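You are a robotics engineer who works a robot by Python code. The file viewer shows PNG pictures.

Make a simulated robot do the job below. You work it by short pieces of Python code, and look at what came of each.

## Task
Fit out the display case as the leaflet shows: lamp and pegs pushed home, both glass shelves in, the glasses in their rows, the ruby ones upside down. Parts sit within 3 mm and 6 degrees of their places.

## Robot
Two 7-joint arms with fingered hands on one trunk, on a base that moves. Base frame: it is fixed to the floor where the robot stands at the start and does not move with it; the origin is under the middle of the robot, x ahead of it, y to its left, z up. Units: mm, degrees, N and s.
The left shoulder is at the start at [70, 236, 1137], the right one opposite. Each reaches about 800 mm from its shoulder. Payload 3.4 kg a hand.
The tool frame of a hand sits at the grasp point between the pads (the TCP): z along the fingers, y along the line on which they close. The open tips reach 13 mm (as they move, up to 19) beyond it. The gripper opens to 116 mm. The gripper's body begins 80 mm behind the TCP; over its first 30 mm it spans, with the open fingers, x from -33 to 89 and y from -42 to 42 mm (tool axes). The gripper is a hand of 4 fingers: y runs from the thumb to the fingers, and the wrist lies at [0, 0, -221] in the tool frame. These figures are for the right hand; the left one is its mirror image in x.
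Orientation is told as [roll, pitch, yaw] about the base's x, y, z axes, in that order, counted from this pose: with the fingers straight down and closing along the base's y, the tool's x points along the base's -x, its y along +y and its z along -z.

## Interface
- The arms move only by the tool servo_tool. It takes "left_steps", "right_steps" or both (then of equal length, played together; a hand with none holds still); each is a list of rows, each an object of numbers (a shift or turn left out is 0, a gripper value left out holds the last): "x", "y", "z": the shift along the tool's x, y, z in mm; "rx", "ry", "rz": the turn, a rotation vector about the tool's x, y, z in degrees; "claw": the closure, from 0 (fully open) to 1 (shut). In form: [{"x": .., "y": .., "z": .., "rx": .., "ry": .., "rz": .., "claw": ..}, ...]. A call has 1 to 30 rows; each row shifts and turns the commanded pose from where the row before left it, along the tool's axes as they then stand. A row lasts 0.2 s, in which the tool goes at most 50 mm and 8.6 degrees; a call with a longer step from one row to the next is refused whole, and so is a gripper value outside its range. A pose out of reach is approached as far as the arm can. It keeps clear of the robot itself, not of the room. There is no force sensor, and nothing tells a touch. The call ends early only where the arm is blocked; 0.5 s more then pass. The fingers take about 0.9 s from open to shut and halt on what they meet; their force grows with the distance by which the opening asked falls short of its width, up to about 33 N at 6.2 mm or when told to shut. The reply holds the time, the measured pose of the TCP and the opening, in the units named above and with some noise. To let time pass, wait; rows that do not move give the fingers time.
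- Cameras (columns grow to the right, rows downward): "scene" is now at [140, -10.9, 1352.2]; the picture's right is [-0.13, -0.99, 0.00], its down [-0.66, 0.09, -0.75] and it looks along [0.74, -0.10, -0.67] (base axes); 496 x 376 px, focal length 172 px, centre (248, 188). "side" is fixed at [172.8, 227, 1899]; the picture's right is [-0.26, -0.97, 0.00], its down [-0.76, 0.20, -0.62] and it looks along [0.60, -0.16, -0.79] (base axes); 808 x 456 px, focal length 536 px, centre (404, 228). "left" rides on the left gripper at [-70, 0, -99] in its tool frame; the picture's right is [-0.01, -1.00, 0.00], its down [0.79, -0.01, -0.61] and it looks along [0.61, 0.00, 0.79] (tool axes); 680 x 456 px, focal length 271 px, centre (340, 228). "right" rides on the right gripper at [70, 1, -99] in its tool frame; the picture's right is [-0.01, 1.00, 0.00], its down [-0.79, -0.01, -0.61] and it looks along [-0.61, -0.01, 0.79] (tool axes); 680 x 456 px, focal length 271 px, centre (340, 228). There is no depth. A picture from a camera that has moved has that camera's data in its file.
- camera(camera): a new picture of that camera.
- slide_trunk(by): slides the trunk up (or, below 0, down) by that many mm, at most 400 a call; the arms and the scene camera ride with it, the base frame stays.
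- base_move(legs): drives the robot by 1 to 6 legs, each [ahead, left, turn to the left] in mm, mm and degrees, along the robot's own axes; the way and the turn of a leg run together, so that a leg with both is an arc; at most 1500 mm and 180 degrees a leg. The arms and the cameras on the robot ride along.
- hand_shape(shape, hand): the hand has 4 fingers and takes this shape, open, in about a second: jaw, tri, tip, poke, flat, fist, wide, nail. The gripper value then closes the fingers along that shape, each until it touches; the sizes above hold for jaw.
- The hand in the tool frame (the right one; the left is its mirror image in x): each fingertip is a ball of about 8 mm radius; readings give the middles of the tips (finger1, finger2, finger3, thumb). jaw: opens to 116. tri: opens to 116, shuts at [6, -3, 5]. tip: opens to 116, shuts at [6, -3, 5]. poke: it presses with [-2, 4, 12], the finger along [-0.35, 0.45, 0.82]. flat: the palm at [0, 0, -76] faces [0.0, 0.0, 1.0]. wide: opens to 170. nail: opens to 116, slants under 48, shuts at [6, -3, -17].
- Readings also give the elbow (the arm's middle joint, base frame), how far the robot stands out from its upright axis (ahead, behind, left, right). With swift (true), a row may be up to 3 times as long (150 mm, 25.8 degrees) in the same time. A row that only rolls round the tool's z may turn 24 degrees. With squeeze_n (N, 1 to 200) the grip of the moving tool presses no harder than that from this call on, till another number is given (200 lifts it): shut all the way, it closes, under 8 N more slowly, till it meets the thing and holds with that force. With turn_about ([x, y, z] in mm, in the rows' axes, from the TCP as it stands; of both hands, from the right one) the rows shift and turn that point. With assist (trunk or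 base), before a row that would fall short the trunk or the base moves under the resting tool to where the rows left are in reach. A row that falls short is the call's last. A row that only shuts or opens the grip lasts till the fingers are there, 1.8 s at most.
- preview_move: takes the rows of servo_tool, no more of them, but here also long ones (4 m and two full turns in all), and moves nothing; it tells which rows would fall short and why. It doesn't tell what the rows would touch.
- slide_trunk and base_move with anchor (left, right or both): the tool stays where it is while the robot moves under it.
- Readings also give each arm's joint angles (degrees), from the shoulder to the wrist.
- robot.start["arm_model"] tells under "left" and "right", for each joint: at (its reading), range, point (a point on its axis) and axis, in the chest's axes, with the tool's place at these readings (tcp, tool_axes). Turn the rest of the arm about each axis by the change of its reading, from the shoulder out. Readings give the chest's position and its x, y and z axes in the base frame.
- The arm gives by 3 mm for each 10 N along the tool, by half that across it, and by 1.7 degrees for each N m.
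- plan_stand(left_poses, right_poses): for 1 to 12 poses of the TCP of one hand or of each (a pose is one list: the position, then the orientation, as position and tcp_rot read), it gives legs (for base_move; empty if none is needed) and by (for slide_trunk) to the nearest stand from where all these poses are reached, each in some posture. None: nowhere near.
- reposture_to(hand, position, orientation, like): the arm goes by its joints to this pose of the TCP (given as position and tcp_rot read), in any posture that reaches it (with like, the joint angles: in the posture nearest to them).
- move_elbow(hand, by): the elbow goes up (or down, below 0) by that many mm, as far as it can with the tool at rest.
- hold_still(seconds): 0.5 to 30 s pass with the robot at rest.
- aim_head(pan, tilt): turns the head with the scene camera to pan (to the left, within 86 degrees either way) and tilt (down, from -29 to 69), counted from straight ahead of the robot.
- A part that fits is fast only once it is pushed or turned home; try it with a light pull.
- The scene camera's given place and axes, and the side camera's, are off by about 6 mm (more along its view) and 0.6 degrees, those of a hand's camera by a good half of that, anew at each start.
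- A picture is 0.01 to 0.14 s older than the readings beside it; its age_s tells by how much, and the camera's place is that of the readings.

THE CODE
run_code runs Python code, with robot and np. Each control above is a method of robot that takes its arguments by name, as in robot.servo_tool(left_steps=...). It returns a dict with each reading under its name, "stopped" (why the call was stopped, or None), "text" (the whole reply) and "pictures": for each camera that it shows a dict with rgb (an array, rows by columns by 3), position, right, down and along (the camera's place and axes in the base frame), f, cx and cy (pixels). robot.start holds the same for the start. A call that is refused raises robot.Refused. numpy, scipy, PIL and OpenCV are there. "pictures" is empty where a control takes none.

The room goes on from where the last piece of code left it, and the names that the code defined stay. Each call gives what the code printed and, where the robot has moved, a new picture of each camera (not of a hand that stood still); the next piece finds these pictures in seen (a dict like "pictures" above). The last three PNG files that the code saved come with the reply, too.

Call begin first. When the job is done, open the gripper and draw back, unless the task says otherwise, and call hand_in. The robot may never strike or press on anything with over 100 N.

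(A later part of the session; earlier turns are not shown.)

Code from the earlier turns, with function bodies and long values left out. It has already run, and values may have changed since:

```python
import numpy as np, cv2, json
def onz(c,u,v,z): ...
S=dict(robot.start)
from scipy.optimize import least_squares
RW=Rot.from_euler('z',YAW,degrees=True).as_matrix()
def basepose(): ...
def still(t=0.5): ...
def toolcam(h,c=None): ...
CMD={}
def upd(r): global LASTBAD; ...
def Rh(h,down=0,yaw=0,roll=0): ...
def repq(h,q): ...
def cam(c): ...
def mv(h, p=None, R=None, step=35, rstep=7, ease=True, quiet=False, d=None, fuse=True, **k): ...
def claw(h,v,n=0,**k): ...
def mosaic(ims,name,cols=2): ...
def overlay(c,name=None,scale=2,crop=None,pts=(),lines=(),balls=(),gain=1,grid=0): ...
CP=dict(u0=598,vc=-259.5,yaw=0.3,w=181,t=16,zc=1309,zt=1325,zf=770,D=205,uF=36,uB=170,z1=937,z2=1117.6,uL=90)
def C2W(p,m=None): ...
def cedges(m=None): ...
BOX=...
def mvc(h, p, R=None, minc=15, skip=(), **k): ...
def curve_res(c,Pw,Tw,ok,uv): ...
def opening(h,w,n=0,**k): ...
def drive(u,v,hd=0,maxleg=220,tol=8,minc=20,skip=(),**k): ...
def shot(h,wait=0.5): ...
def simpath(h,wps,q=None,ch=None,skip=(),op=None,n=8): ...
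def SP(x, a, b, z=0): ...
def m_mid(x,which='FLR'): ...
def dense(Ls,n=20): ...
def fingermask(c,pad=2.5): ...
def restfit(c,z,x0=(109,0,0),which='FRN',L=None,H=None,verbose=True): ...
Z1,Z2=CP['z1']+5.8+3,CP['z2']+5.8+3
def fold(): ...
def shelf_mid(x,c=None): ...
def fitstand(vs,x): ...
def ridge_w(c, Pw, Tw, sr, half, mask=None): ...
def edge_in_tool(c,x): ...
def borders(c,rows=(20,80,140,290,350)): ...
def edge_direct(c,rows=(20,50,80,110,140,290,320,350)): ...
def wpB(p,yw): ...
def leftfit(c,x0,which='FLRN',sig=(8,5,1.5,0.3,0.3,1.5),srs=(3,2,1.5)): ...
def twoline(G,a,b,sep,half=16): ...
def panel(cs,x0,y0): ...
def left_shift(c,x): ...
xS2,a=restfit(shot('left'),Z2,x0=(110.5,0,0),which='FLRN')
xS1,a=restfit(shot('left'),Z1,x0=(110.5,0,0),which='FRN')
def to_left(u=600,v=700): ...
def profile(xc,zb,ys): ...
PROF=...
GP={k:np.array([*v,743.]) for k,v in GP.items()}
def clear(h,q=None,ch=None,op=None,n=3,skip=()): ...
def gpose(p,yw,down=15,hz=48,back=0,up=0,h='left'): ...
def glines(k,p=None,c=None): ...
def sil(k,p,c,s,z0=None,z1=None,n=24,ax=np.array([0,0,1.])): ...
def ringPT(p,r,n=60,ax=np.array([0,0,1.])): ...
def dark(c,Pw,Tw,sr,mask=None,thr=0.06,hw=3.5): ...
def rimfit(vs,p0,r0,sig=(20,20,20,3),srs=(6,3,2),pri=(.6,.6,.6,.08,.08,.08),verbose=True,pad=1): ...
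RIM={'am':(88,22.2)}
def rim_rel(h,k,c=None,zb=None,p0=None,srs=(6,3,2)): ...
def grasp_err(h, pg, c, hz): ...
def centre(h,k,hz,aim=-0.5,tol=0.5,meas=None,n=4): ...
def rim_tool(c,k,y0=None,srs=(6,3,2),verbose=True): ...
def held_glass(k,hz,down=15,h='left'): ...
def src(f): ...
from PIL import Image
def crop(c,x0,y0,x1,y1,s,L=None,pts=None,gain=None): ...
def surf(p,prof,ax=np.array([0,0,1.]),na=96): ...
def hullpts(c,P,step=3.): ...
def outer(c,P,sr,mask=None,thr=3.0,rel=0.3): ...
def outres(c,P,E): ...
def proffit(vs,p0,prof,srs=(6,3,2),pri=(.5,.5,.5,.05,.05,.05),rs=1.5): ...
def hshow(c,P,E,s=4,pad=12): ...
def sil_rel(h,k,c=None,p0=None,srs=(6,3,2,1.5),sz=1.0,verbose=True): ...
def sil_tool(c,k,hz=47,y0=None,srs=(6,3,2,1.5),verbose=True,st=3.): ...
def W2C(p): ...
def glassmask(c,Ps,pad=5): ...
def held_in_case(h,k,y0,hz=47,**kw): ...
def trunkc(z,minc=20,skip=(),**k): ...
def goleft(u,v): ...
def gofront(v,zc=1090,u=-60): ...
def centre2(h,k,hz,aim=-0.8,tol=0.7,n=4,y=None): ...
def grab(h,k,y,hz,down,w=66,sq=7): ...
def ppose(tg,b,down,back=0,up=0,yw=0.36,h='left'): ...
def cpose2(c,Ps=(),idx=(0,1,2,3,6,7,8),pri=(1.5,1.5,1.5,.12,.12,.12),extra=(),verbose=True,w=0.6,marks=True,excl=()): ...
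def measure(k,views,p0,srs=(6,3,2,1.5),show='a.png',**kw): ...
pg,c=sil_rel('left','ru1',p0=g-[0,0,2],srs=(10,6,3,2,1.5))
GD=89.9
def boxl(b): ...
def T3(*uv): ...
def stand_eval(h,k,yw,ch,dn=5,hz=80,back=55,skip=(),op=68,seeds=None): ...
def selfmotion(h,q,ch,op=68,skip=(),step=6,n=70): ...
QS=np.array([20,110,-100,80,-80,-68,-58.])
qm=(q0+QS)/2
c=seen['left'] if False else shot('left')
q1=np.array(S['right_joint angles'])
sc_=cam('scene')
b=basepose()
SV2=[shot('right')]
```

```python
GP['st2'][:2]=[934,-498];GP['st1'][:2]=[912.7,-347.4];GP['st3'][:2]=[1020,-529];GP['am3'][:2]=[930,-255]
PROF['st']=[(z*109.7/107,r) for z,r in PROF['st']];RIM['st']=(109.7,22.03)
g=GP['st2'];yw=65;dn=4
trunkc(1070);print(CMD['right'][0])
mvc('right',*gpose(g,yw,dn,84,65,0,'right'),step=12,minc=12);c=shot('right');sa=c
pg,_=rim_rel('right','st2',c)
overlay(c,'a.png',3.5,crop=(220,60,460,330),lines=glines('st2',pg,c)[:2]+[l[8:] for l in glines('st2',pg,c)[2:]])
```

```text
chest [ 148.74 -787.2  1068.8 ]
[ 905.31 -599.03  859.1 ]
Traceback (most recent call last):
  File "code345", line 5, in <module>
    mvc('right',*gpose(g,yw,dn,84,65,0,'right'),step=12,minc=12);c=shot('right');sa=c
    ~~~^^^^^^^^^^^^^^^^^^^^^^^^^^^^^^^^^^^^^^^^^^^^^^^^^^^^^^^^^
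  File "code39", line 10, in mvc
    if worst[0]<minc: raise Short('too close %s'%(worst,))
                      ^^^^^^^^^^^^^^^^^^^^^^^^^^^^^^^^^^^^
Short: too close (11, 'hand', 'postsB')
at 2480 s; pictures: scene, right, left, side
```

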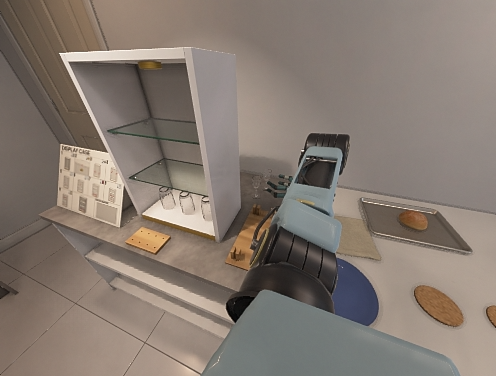

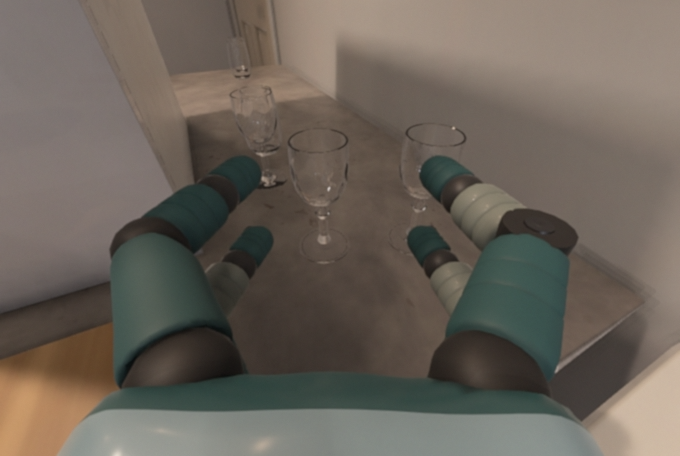

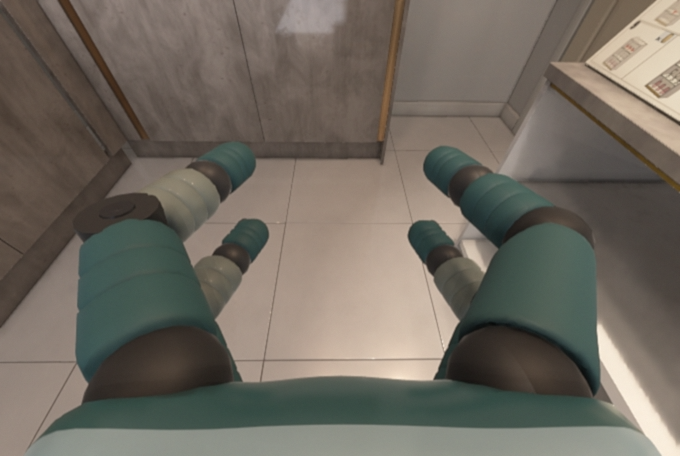

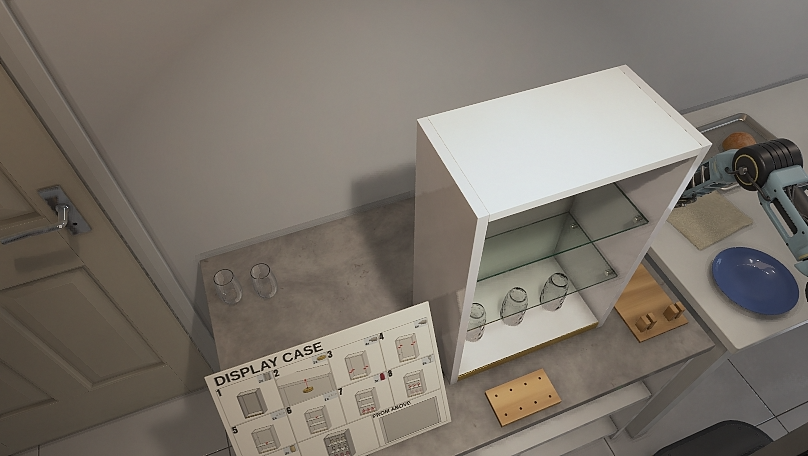

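```python
yw=73;SV2.append(shot('right'))
simpath('right',[gpose(g,yw,dn,84,65,0,'right'),gpose(g,yw,dn,84,0,0,'right')],skip=('st2',))
mvc('right',*gpose(g,yw,dn,84,65,0,'right'),step=12,minc=12);c=shot('right');sa=c;SV2.append(c)
pg,_=rim_rel('right','st2',c)
overlay(c,'a.png',3.5,crop=(220,60,460,330),lines=glines('st2',pg,c)[:2]+[l[11:] for l in glines('st2',pg,c)[2:]])
```

```text
[ 914. -564.  826.] e 0.0 q [  18.   98. -115.   64.  -78.  -85.  -56.] elbow [ 660. -737. 1077.] (24, 'finger', 'postsB')
[ 933. -502.  826.] e 0.0 q [  22.   96. -107.   58.  -83.  -73.  -54.] elbow [ 660. -728. 1064.] (16, 'tip', 'st3')
right -> [ 913.68 -564.45  825.81] err [ 0.7  0.6 -0.1] [-0.17  0.11 -0.  ] q [  18   98 -115   63  -77  -85  -55] open 68.3
   clear [(26, 'finger', 'postsB'), (26, 'wrist', 'table2'), (28, 'box', 'table')] elbow [ 660. -735. 1074.]
rim [ 933.03 -498.92  851.2    22.03] [46] res 0.18
at 2483 s; pictures: scene, right, side, a.png
```

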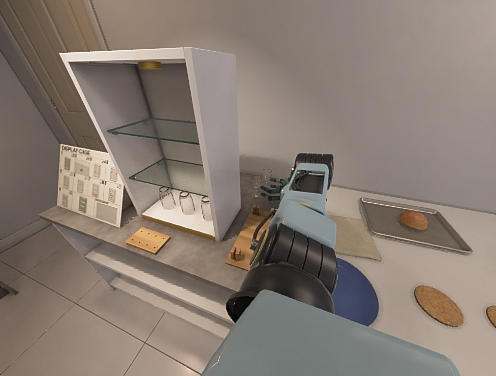

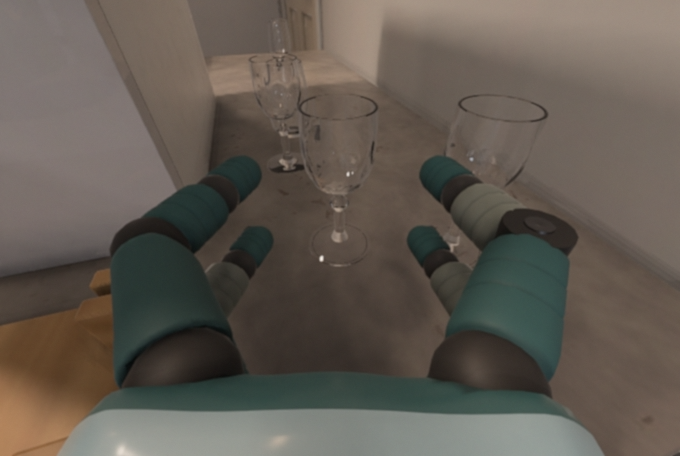

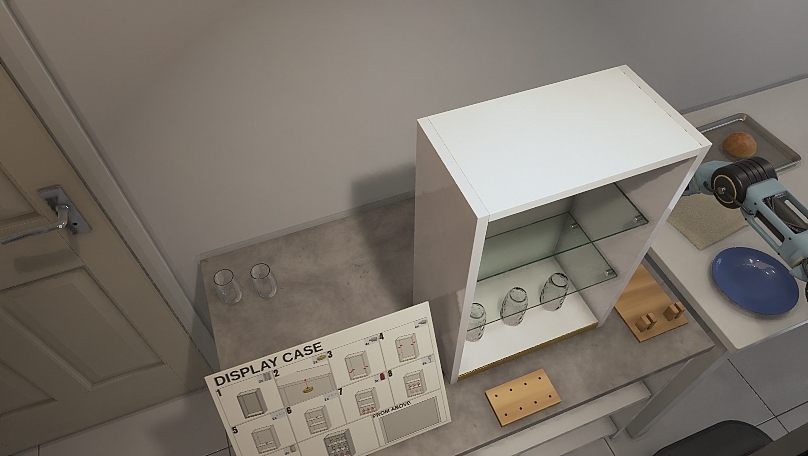

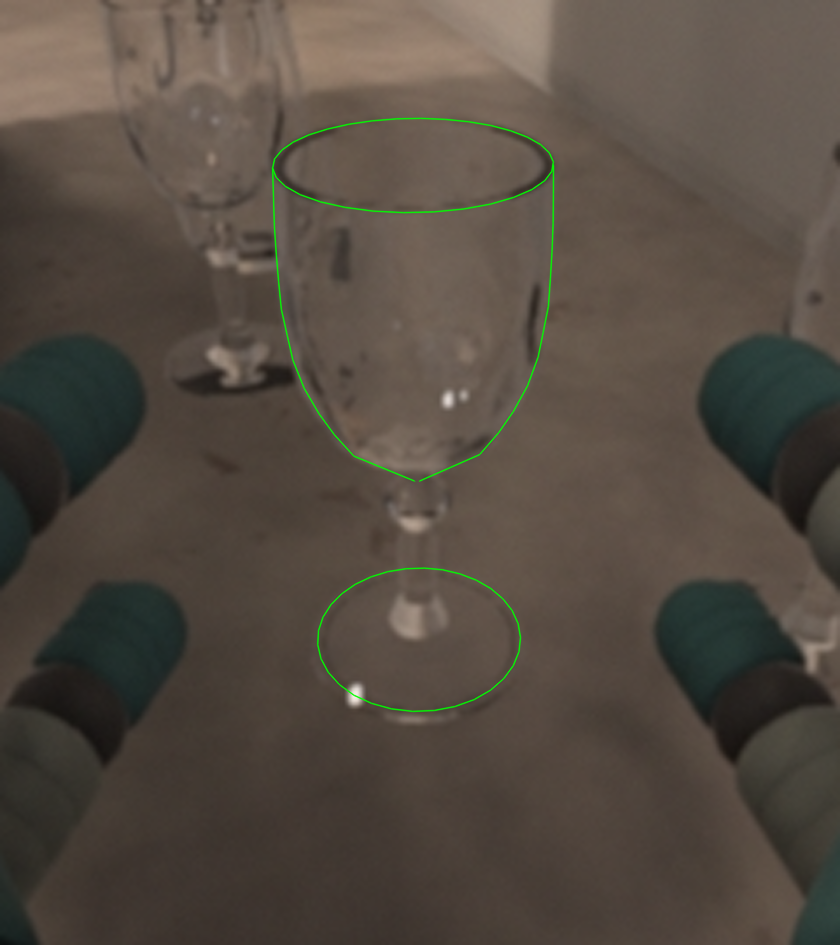

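```python
y4=rimfit(SV2,GP['st2']+[0,0,109.7],22.0);GP['st2'][:2]=pg[:2];g=GP['st2']
mvc('right',*gpose(g,yw,dn,84,25,0,'right'),step=10,minc=10,skip=('st2',));c=shot('right');SV2.append(c);pg,_=rim_rel('right','st2',c);GP['st2'][:2]=pg[:2]
mvc('right',*gpose(g,yw,dn,84,0,0,'right'),step=8,minc=10,skip=('st2',));c=shot('right');SV2.append(c);pg,_=rim_rel('right','st2',c);grasp_err('right',pg,c,84)
Image.fromarray(np.hstack([crop(c,250,70,430,360,4,gain=3),crop(c,250,70,430,360,4,glines('st2',pg,c),gain=3)])).save('a.png')
```

```text
rim [ 933.44 -498.38  851.11   22.05] [58, 58, 51, 46] res 0.12
right -> [ 924.4  -527.12  825.81] err [-0.   0.9 -0.9] [-0.18  0.09 -0.  ] q [  20   97 -110   61  -81  -78  -55] open 68.3
   clear [(20, 'tip', 'st3'), (26, 'wrist', 'table2'), (29, 'box', 'table')] elbow [ 659. -729. 1071.]
rim [ 933.49 -498.7   851.12   22.03] [53] res 0.24
right -> [ 932.17 -502.99  825.81] err [-0.4 -0.2 -1.6] [-0.18  0.1  -0.  ] q [  21   95 -106   58  -83  -74  -54] open 68.3
   clear [(15, 'tip', 'st3'), (26, 'wrist', 'table2'), (29, 'box', 'table')] elbow [ 658. -725. 1068.]
rim [ 933.5  -499.45  850.43   22.03] [59] res 0.27
  axis ahead -0.4 side 0.6 pinch height 83.1
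at 2487 s; pictures: scene, right, side, a.png
```

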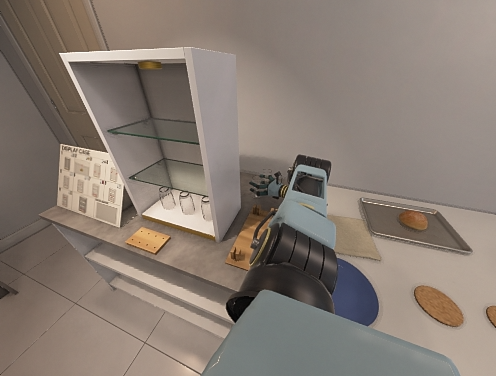

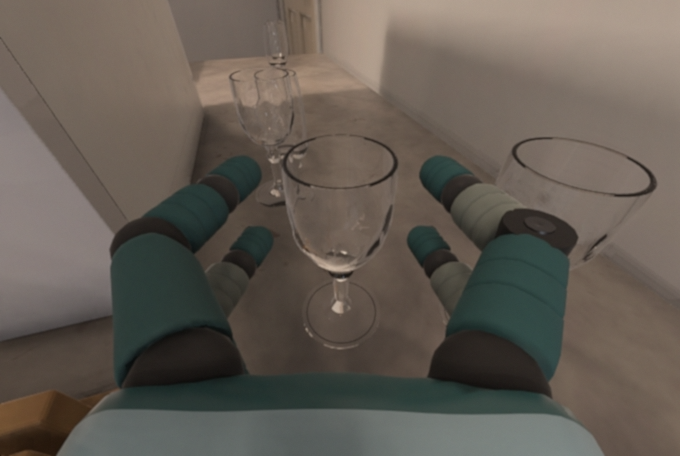

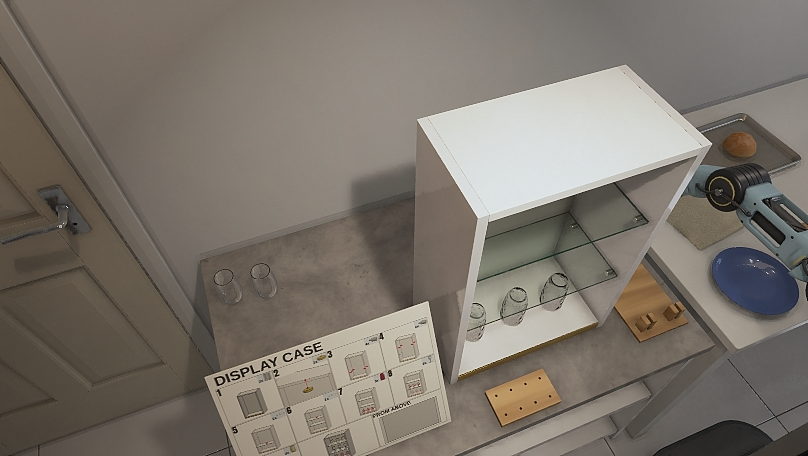

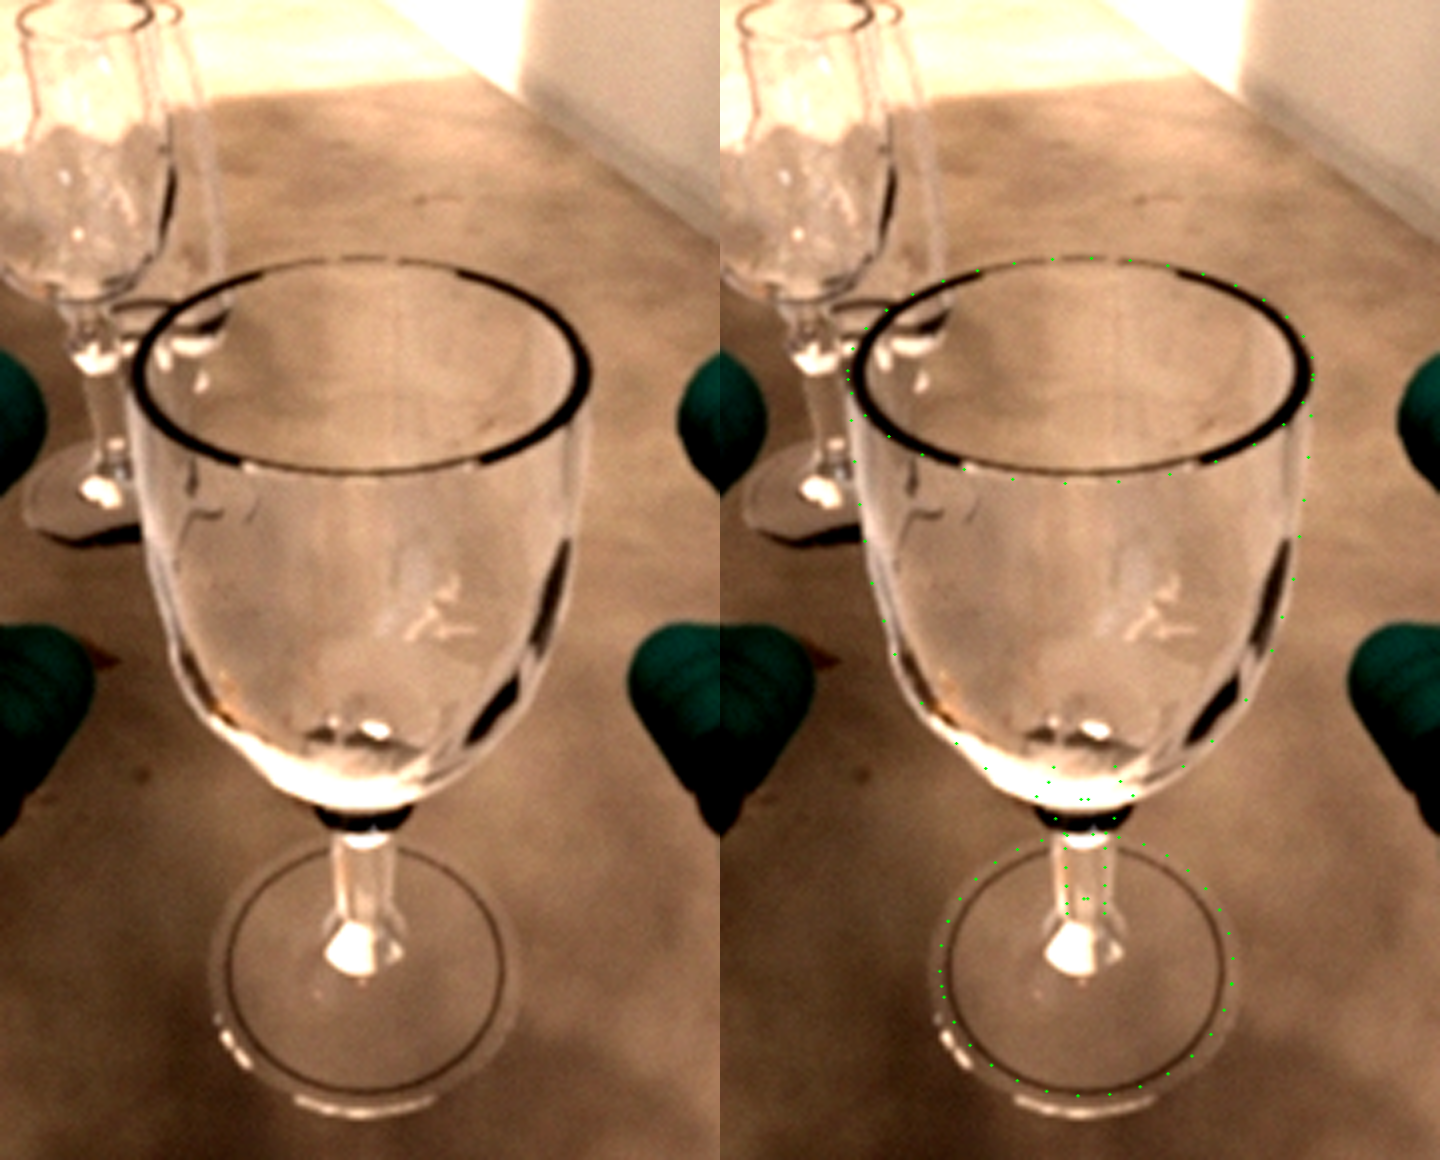

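```python
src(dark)
sb=c;m=fingermask(c,1);yy=np.array([0,0,23.,1.]) 
for sr in(4,2.5,2):
    F=lambda yy:ringPT(pg+[yy[0],yy[1],yy[3]],yy[2]);E=dark(c,*F(yy),sr,m);s=least_squares(lambda yy:np.r_[curve_res(c,*F(yy),*E)/0.3,yy[:2]/0.3],yy,loss='soft_l1');yy=s.x
print(yy,E[0].sum(),np.median(abs(s.fun))*0.3)
FOOT=(yy[3],yy[2])
def stem_tool(c,k='st',hz=84,y0=None,srs=(6,3,2),verbose=True,st=4.):
    h=c['h'];tc=toolcam(h,c);sx=-1 if h=='left' else 1;p,R=c['tool'];up=R[2];m=fingermask(c,0.5);H,r=RIM[k[:2]];f=np.array([0,0,1.])-up*up[2];f/=np.linalg.norm(f);sd=np.array([0,1.,0])-up*up[1]-f*f[1];sd/=np.linalg.norm(sd)
    y=np.r_[0,0,4.5,0,0] if y0 is None else np.array(y0,float)
    def ax(y):
        a=up+np.radians(y[3])*f+np.radians(y[4])*sd;return a/np.linalg.norm(a)
    RG=lambda y:[ringPT(y[:3]+ax(y)*(H-hz),r,ax=ax(y))]+([ringPT(y[:3]+ax(y)*(FOOT[0]-hz),FOOT[1],ax=ax(y))] if k[:2]=='st' else [])
    for sr in srs:
        E=[dark(tc,*g_,sr,m) for g_ in RG(y)];s=least_squares(lambda y:np.concatenate([curve_res(tc,*g_,*e)/0.3 for g_,e in zip(RG(y),E)]+[y[3:]/st]),y,loss='soft_l1',x_scale='jac');y=s.x
    base=y[:3]-ax(y)*hz;d=base-[0,0,4.5]
    if verbose:print('  mid(tool)',y[:3].round(2),'tilt fwd %.1f side %.1f'%tuple(y[3:]),'base: ahead %.1f side %.1f below %.1f'%(d@f,d@sd,-d@up),'n',[int(e[0].sum()) for e in E],'res %.2f'%(np.median(abs(s.fun))*0.3))
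    c['tshow']=(tc,surf(base,PROF[k[:2]],ax(y)),None);c['rings']=[g_[0] for g_ in RG(y)];return y,base,ax(y)
y,b_,a_=stem_tool(c)
opening('right',57);claw('right',1,squeeze_n=6);c=shot('right');y,b_,a_=stem_tool(c,y0=y)
Image.fromarray(crop(c['tshow'][0],240,100,440,370,4,c['rings'],gain=2)).save('a.png')
```

```text
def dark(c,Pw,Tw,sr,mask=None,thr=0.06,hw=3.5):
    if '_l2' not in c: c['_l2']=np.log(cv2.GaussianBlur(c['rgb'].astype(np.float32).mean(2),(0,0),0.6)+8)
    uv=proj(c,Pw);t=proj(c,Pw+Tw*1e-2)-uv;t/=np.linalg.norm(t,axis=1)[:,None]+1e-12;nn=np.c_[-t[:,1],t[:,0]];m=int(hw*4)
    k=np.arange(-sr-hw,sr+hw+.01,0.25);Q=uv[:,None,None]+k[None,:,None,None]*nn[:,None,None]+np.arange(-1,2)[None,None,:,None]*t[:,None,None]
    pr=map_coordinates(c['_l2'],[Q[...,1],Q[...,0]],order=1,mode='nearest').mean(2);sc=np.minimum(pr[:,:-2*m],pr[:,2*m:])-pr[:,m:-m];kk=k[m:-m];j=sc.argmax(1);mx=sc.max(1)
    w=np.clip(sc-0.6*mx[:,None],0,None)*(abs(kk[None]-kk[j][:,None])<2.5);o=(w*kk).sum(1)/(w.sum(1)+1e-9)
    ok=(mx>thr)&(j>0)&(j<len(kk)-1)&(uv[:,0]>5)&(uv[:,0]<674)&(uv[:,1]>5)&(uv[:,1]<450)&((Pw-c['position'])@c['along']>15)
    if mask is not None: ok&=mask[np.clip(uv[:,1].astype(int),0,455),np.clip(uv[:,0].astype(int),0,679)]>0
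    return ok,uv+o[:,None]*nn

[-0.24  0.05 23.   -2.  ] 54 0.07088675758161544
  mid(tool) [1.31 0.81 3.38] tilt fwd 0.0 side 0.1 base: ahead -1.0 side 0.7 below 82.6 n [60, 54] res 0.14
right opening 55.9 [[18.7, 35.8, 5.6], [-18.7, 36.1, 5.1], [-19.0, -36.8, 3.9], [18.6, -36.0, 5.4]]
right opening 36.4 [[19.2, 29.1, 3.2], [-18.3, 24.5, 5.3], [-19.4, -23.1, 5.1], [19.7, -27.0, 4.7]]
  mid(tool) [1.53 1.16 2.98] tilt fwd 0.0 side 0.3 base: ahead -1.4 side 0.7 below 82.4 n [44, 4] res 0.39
at 2490 s; pictures: scene, right, side, a.png
```

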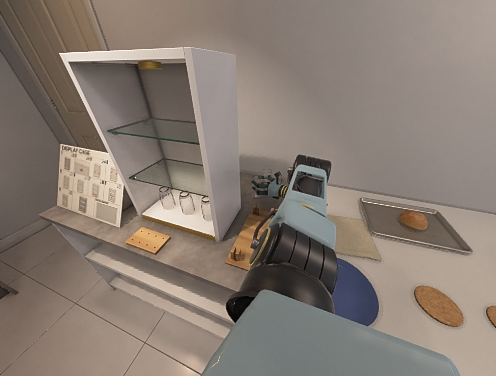

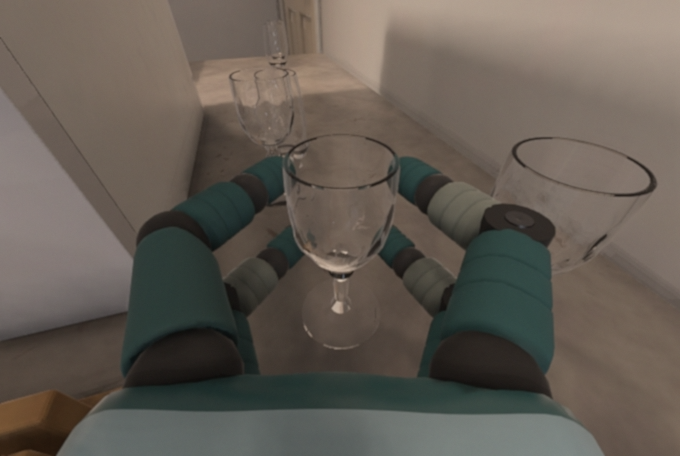

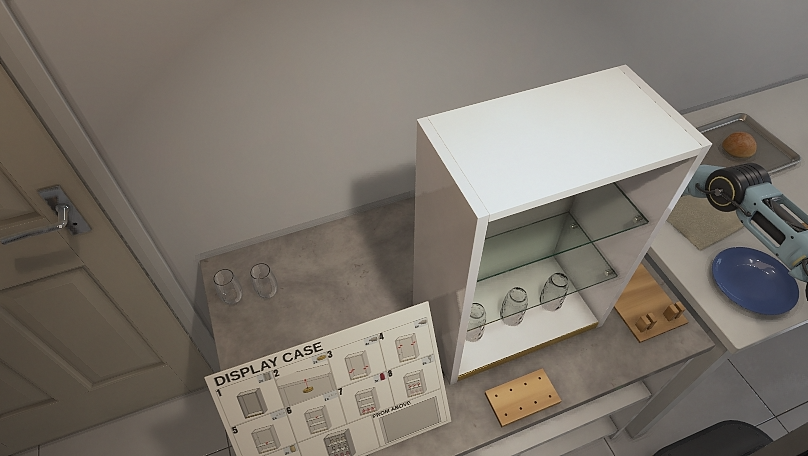

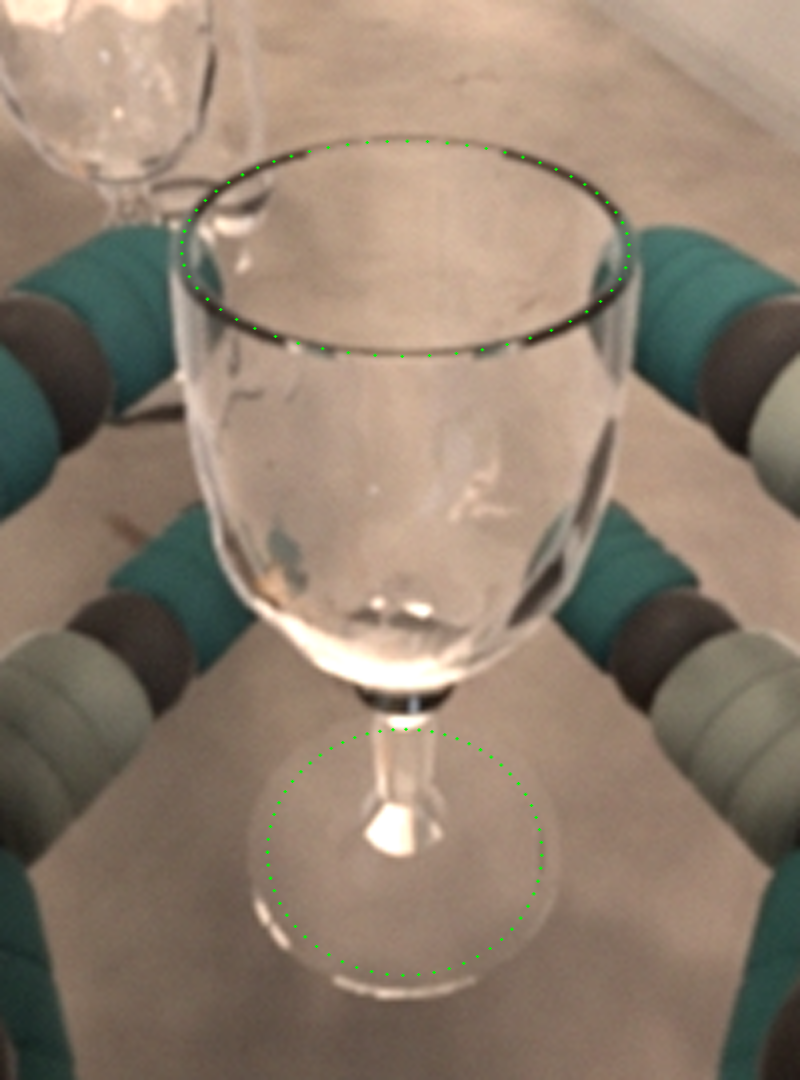

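```python
def footP(b,a,r=None): r=r or FOOT[1];return surf(b+a*FOOT[0],[(0,r),(1.5,r)],a)
def bowlP(b,a): return surf(b,[x for x in PROF['st'] if x[0]>50],a)
FOOT=(-2.,26.);mm=glassmask(sb,[(sb,surf(pg,[x for x in PROF['st'] if x[0]>9],na=24))],pad=3);yy=np.array([0,0,26.,-2.])
for sr in(3,2,1.5):
    F=lambda yy:surf(pg+[yy[0],yy[1],yy[3]],[(0,yy[2]),(1.5,yy[2])]);E=outer(sb,F(yy),sr,mm,thr=1.5);s=least_squares(lambda yy:np.r_[outres(sb,F(yy),E)/0.4,yy[:2]/0.2],yy,loss='soft_l1');yy=s.x
print(yy,len(E),np.median(abs(s.fun))*0.4);FOOT=(yy[3],yy[2])
def stem_tool(c,k='st',hz=84,y0=None,srs=(6,3,2,1.5),verbose=True,st=4.):
    h=c['h'];tc=toolcam(h,c);p,R=c['tool'];up=R[2];m=fingermask(c,0.5);H,r=RIM[k[:2]];f=np.array([0,0,1.])-up*up[2];f/=np.linalg.norm(f);sd=np.array([0,1.,0])-up*up[1]-f*f[1];sd/=np.linalg.norm(sd)
    y=np.r_[0,0,4.5,0,0] if y0 is None else np.array(y0,float)
    def ax(y):
        a=up+np.radians(y[3])*f+np.radians(y[4])*sd;return a/np.linalg.norm(a)
    RG=lambda y:ringPT(y[:3]+ax(y)*(H-hz),r,ax=ax(y));FP=lambda y:footP(y[:3]-ax(y)*hz,ax(y))
    for sr in srs:
        E=dark(tc,*RG(y),sr,m);mm=glassmask(c,[(tc,surf(y[:3]-ax(y)*hz,[x for x in PROF['st'] if x[0]>9],ax(y),na=24))],pad=2);EF=outer(tc,FP(y),min(sr,4),mm,thr=1.5)
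        s=least_squares(lambda y:np.r_[curve_res(tc,*RG(y),*E)/0.3,outres(tc,FP(y),EF)/0.4,y[3:]/st],y,loss='soft_l1',x_scale='jac');y=s.x
    base=y[:3]-ax(y)*hz;d=base-[0,0,4.5]
    if verbose:print('  mid(tool)',y[:3].round(2),'tilt fwd %.1f side %.1f'%tuple(y[3:]),'base: ahead %.1f side %.1f below %.1f'%(d@f,d@sd,-d@up),'n',int(E[0].sum()),len(EF),'res %.2f'%(np.median(abs(s.fun))*0.3))
    c['tshow']=(tc,np.vstack([surf(base,PROF[k[:2]],ax(y)),FP(y)]),None);c['rings']=[RG(y)[0],FP(y)[:96:2]];c['EF']=EF;return y,base,ax(y)
stem_tool(sb,y0=y);y,b_,a_=stem_tool(c,y0=y)
held_glass('st2',84,dn,'right');mv('right',d=[0,0,25],step=5);c=shot('right');y,b_,a_=stem_tool(c,y0=y)
still(4);c=shot('right');y,b_,a_=stem_tool(c,y0=y);print(S['right_opening'])
Image.fromarray(crop(c['tshow'][0],240,100,440,370,4,c['rings'],pts=c['EF'][:,:2],gain=2)).save('a.png')
```

```text
[-0.3   0.05 26.34 -3.05] 57 0.21999252551103154
  mid(tool) [1.31 0.79 3.37] tilt fwd 0.0 side 0.1 base: ahead -1.1 side 0.6 below 82.6 n 60 57 res 0.25
  mid(tool) [1.46 1.19 3.21] tilt fwd -0.0 side 0.4 base: ahead -1.1 side 0.6 below 82.4 n 43 56 res 0.22
right -> [ 932.17 -502.99  850.81] err [-0.   1.7 -2.1] [-0.27  0.14 -0.3 ] q [  21  101 -104   62  -86  -72  -54] open 36.4
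  mid(tool) [1.43 1.23 3.24] tilt fwd -0.0 side 0.6 base: ahead -1.2 side 0.4 below 82.5 n 42 49 res 0.23
  mid(tool) [1.44 1.23 3.22] tilt fwd 0.1 side 0.6 base: ahead -1.3 side 0.4 below 82.5 n 43 49 res 0.24
36.4
at 2496 s; pictures: scene, right, side, a.png
```

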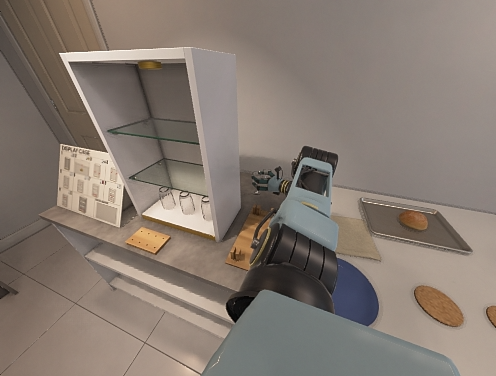

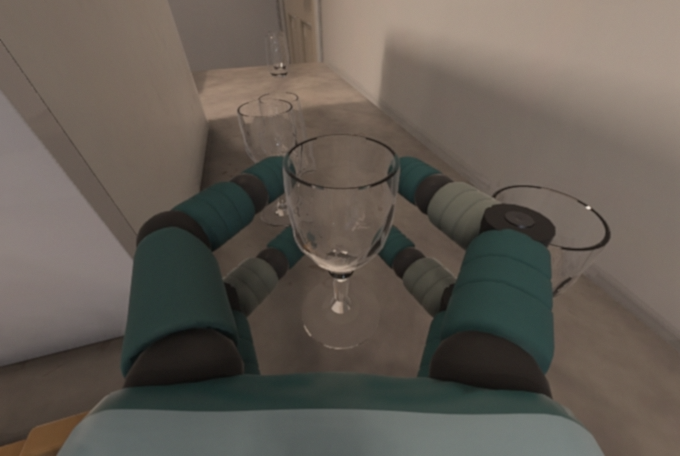

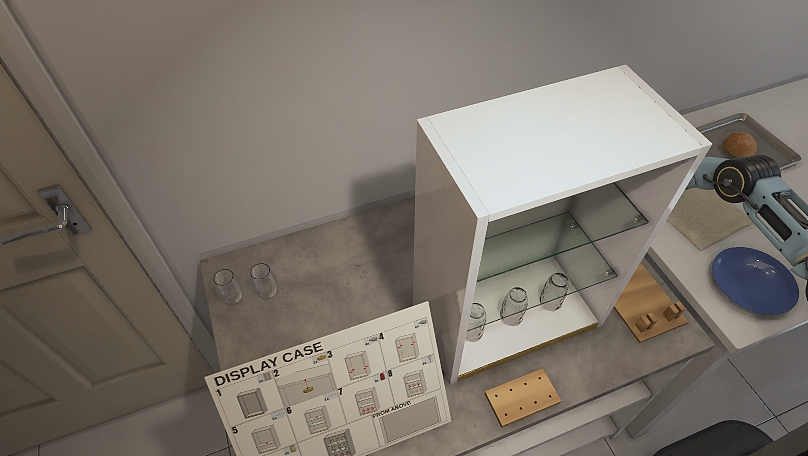

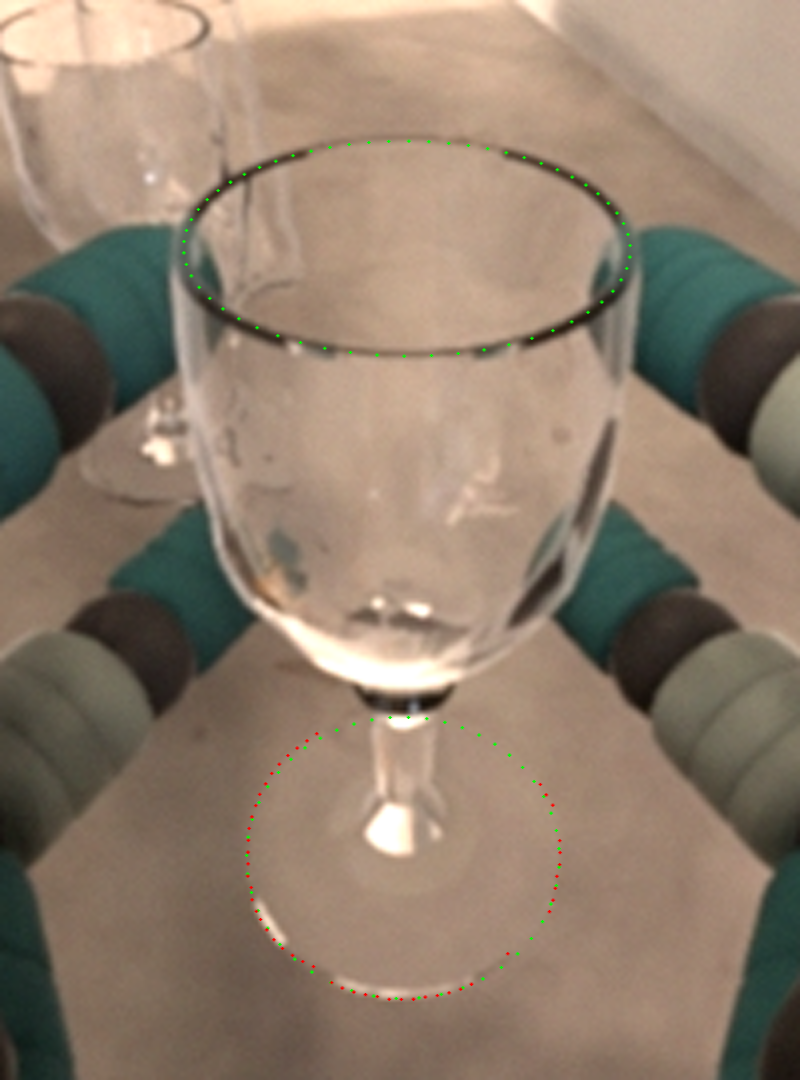

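```python
trunkc(1190,minc=12);print(CMD['right'][0])
mvc('right',[925,-620,975],Rh('right',dn,35),step=20);mvc('right',[935,-700,1000],Rh('right',dn,5),step=20)
drive(-255,-790,90,maxleg=420);c=shot('right');y,b_,a_=stem_tool(c,y0=y);print(CMD['right'][0],S['right_joint angles'])
```

```text
chest [ 149.26 -786.15 1191.1 ]
[ 933.1  -502.66  969.8 ]
right -> [ 925. -620.  975.] err [-1.4  0.3  0.1] [ 0.01 -0.11  0.3 ] q [  25  117 -109  101  -46  -71  -86] open 36.7
   clear [(89, 'held', 'st3'), (127, 'held', 'postsB'), (147, 'finger', 'caseK')] elbow [ 636. -770. 1281.]
right -> [ 935. -700. 1000.] err [-0.6  1.2  0.9] [0.11 0.21 0.3 ] q [  28  124 -105  112  -13  -73 -103] open 36.7
   clear [(154, 'held', 'st3'), (161, 'held', 'postsB'), (163, 'held', 'table2')] elbow [ 624. -788. 1298.]
base [-258.5 -793.1   89.9] legs 2 t 2506.2 clear (127, 'held', 'postsB', 'right')
  mid(tool) [1.3  0.62 4.05] tilt fwd -0.6 side 0.2 base: ahead 0.6 side 0.3 below 82.7 n 41 65 res 0.21
[ 529.79 -699.77 1001.9 ] [28.3, 124.3, -104.9, 111.8, -12.9, -73.3, -103.2]
at 2507 s; pictures: scene, right, left, side
```

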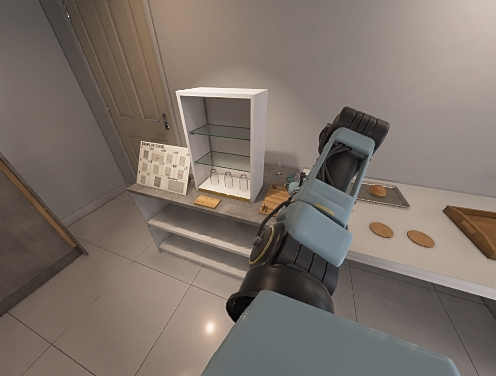

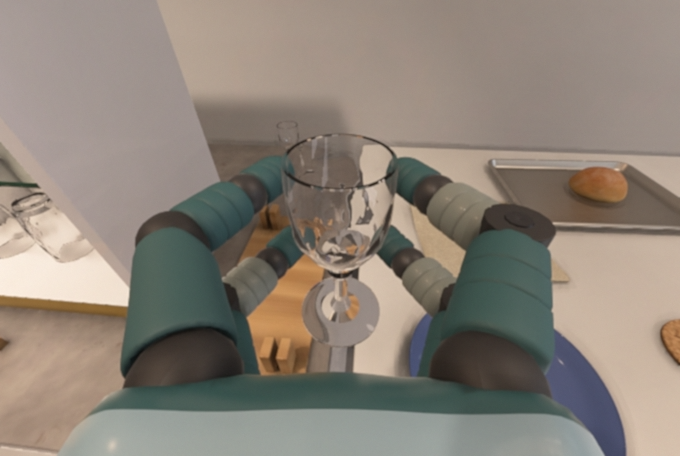

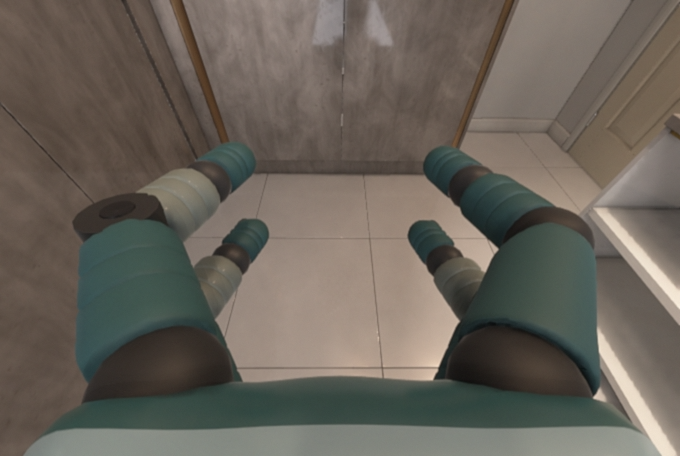

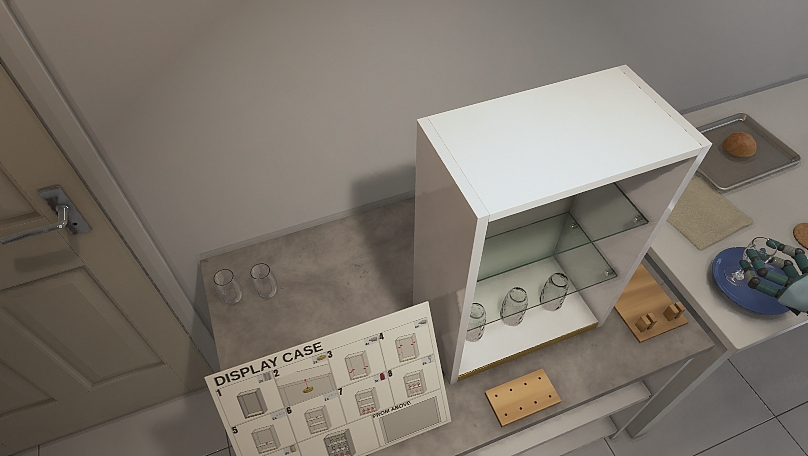

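```python
trunkc(1235);tg=C2W((GD,0,950.1));drive(-258,tg[1]-90,90,maxleg=450)
c=shot('right');y,b_,a_=stem_tool(c,y0=y);print(CMD['right'][0]);b3=b_-a_*3
simpath('right',[ppose(tg,b3,dn,140,12,h='right'),ppose(tg,b3,dn,60,6,h='right'),ppose(tg,b3,dn,0,4,h='right')],skip=('shelf1',))
mvc('right',*ppose(tg,b3,dn,140,12,h='right'),step=15);c=shot('right');y,b_,a_=stem_tool(c,y0=y)
print(xS1,xS2,Z1,Z2);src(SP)
overlay(c,'a.png',2,lines=dense([list(e) for e in cedges()]))
```

```text
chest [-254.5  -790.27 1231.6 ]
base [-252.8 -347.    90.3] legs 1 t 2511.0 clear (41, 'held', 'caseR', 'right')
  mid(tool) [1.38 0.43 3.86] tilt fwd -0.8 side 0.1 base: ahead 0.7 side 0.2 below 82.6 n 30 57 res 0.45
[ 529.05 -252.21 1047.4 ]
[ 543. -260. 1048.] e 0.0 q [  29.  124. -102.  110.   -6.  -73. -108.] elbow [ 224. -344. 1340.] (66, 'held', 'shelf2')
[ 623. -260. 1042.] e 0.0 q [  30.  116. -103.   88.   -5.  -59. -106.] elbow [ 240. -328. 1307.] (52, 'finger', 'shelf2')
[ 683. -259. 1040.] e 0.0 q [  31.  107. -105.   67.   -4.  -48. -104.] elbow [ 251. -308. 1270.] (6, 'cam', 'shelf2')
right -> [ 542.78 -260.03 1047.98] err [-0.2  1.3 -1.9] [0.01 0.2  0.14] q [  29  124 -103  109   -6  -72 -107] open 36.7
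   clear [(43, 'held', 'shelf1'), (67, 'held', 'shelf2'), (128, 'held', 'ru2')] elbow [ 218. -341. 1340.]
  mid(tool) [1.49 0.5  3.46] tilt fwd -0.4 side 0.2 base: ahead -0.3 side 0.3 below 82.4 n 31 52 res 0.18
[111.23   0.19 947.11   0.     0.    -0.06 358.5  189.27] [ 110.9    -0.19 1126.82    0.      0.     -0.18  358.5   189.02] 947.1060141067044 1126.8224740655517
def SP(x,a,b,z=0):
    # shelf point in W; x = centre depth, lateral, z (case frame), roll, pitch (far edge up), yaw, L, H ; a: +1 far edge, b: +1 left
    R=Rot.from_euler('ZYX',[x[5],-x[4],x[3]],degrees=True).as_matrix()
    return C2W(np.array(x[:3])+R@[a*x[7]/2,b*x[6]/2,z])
at 2513 s; pictures: scene, right, left, side, a.png
```

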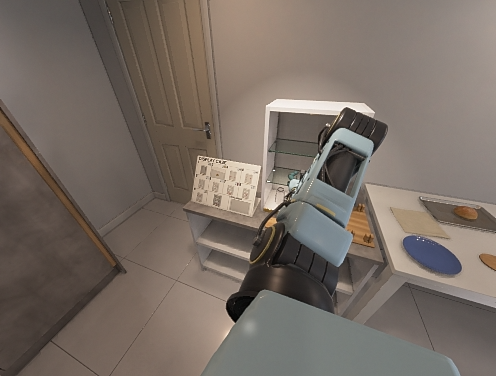

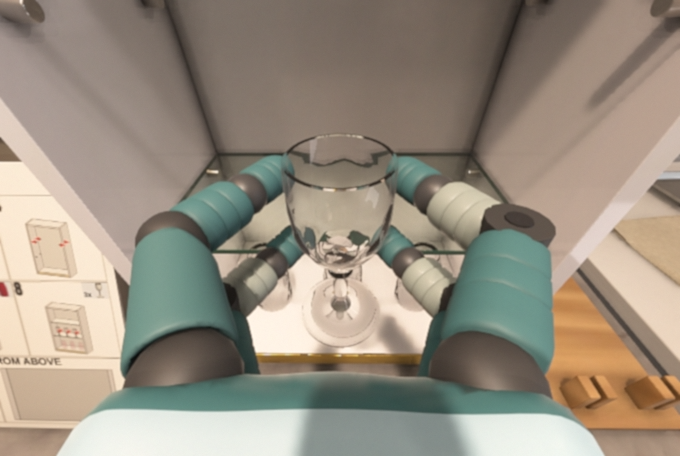

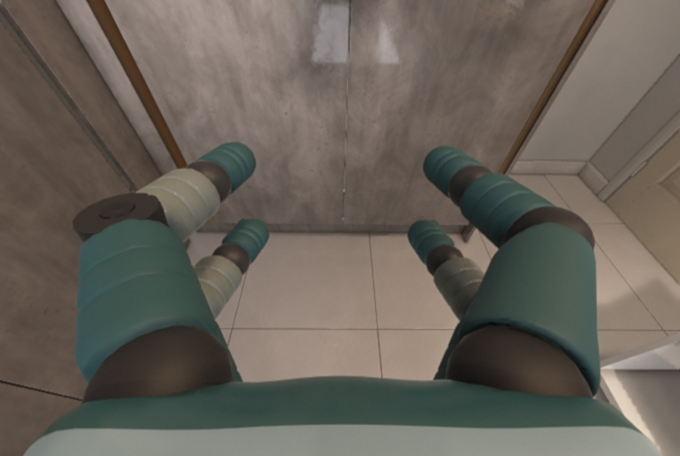

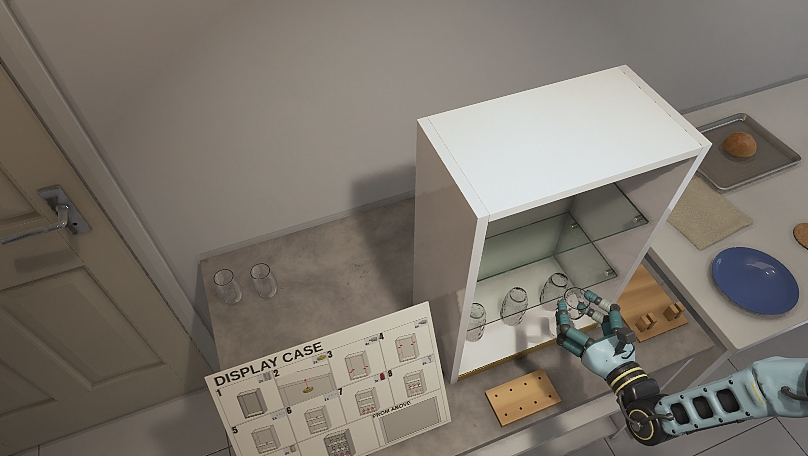

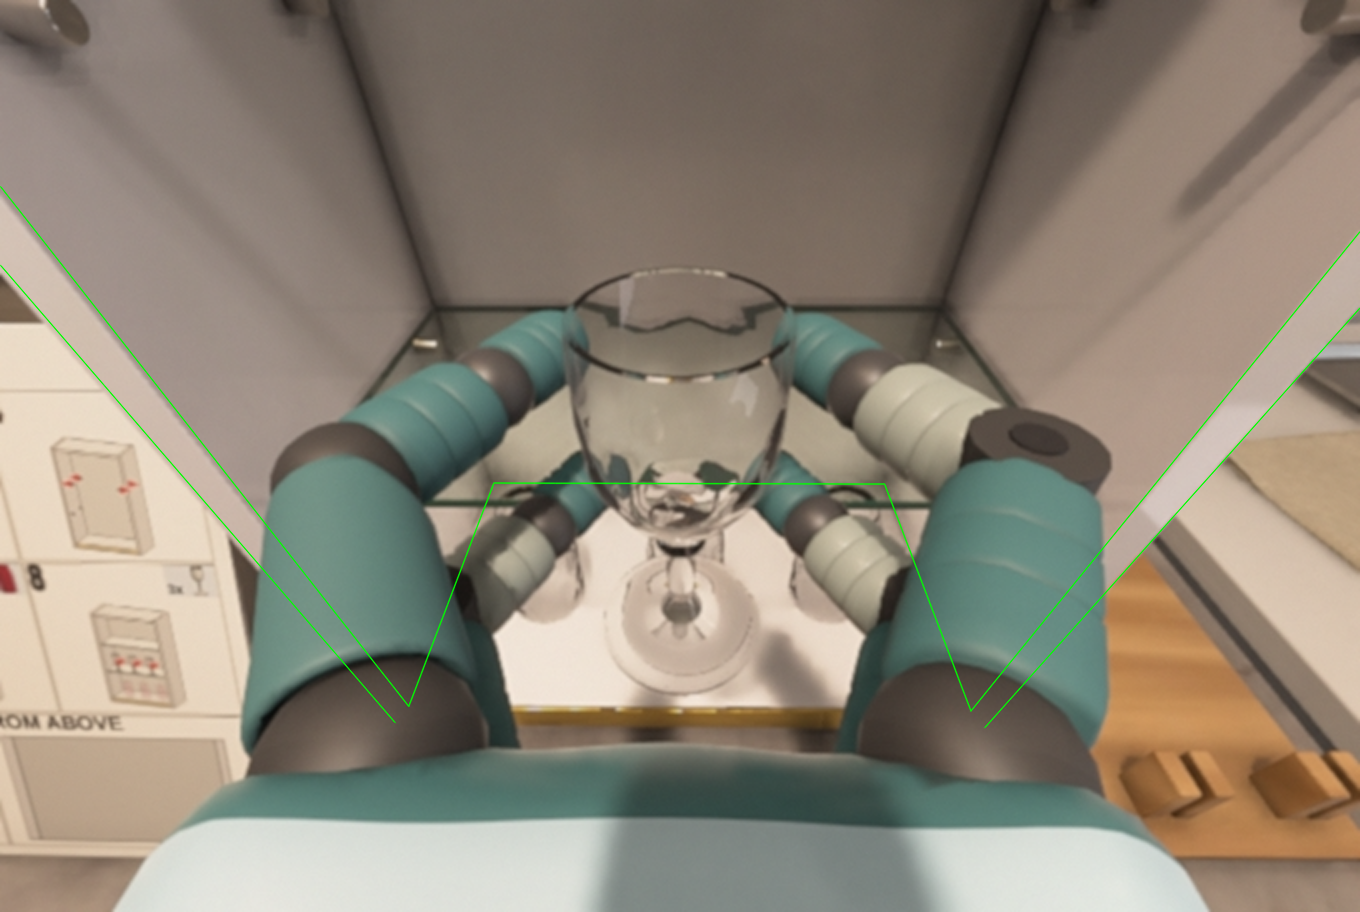

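```python
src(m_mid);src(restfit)
def seg2(A,B,step=5):
    n=max(3,int(np.linalg.norm(B-A)/step));return np.linspace(A,B,n),np.tile((B-A)/np.linalg.norm(B-A),(n,1))
w_=CP['w'];D_=CP['D']
m=glassmask(c,[c['tshow'][:2]]);cc=cpose2(c,[c['tshow'][:2]],idx=(0,1,2,3),marks=False)
for nm,A,B in[('bl',(D_,w_,965),(D_,w_,1110)),('br',(D_,-w_,965),(D_,-w_,1110)),('far',(205.9,170,947.1),(205.9,-170,947.1)),('left',(30,179.4,947.1),(195,179.4,947.1)),('right',(30,-179.1,947.1),(195,-179.1,947.1)),('near',(16.6,170,947.1),(16.6,-170,947.1))]:
    P,T=seg2(C2W(A),C2W(B));E=dark(cc,P,T,4,m,thr=0.04);print(nm,curve_res(cc,P,T,*E).round(1))
```

```text
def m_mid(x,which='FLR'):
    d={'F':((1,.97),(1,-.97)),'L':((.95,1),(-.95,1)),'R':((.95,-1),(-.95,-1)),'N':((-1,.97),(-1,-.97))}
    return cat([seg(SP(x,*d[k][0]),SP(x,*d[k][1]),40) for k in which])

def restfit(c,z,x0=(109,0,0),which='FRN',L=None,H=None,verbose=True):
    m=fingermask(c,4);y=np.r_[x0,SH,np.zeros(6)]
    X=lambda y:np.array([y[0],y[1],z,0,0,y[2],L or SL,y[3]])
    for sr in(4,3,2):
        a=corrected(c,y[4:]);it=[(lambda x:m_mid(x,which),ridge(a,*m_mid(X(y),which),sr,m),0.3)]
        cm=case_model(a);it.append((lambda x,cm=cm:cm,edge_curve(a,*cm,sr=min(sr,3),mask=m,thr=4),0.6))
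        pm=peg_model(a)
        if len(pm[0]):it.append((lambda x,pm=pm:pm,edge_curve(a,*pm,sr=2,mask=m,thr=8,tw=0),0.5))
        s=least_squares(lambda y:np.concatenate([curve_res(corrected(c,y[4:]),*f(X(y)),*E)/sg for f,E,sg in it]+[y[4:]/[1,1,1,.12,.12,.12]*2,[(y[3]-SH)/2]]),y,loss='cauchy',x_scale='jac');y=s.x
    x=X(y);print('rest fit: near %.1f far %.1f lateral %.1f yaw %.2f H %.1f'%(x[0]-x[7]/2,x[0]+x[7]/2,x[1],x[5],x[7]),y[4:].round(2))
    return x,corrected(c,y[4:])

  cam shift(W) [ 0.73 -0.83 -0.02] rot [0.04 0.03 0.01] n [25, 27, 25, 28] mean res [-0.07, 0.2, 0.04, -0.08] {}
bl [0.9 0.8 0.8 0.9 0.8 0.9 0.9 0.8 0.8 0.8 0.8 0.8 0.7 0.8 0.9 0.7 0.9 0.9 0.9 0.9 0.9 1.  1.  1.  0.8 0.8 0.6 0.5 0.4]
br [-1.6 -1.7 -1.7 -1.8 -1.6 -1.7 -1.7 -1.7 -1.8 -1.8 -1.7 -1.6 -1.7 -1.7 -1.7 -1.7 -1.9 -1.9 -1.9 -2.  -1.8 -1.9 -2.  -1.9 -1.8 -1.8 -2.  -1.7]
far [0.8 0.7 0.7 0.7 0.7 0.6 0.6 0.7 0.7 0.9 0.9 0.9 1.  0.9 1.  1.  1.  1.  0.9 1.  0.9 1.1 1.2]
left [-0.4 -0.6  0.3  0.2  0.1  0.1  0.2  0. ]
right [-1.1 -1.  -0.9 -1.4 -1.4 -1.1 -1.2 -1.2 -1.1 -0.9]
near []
at 2513 s; pictures: none, as the robot has not moved
```

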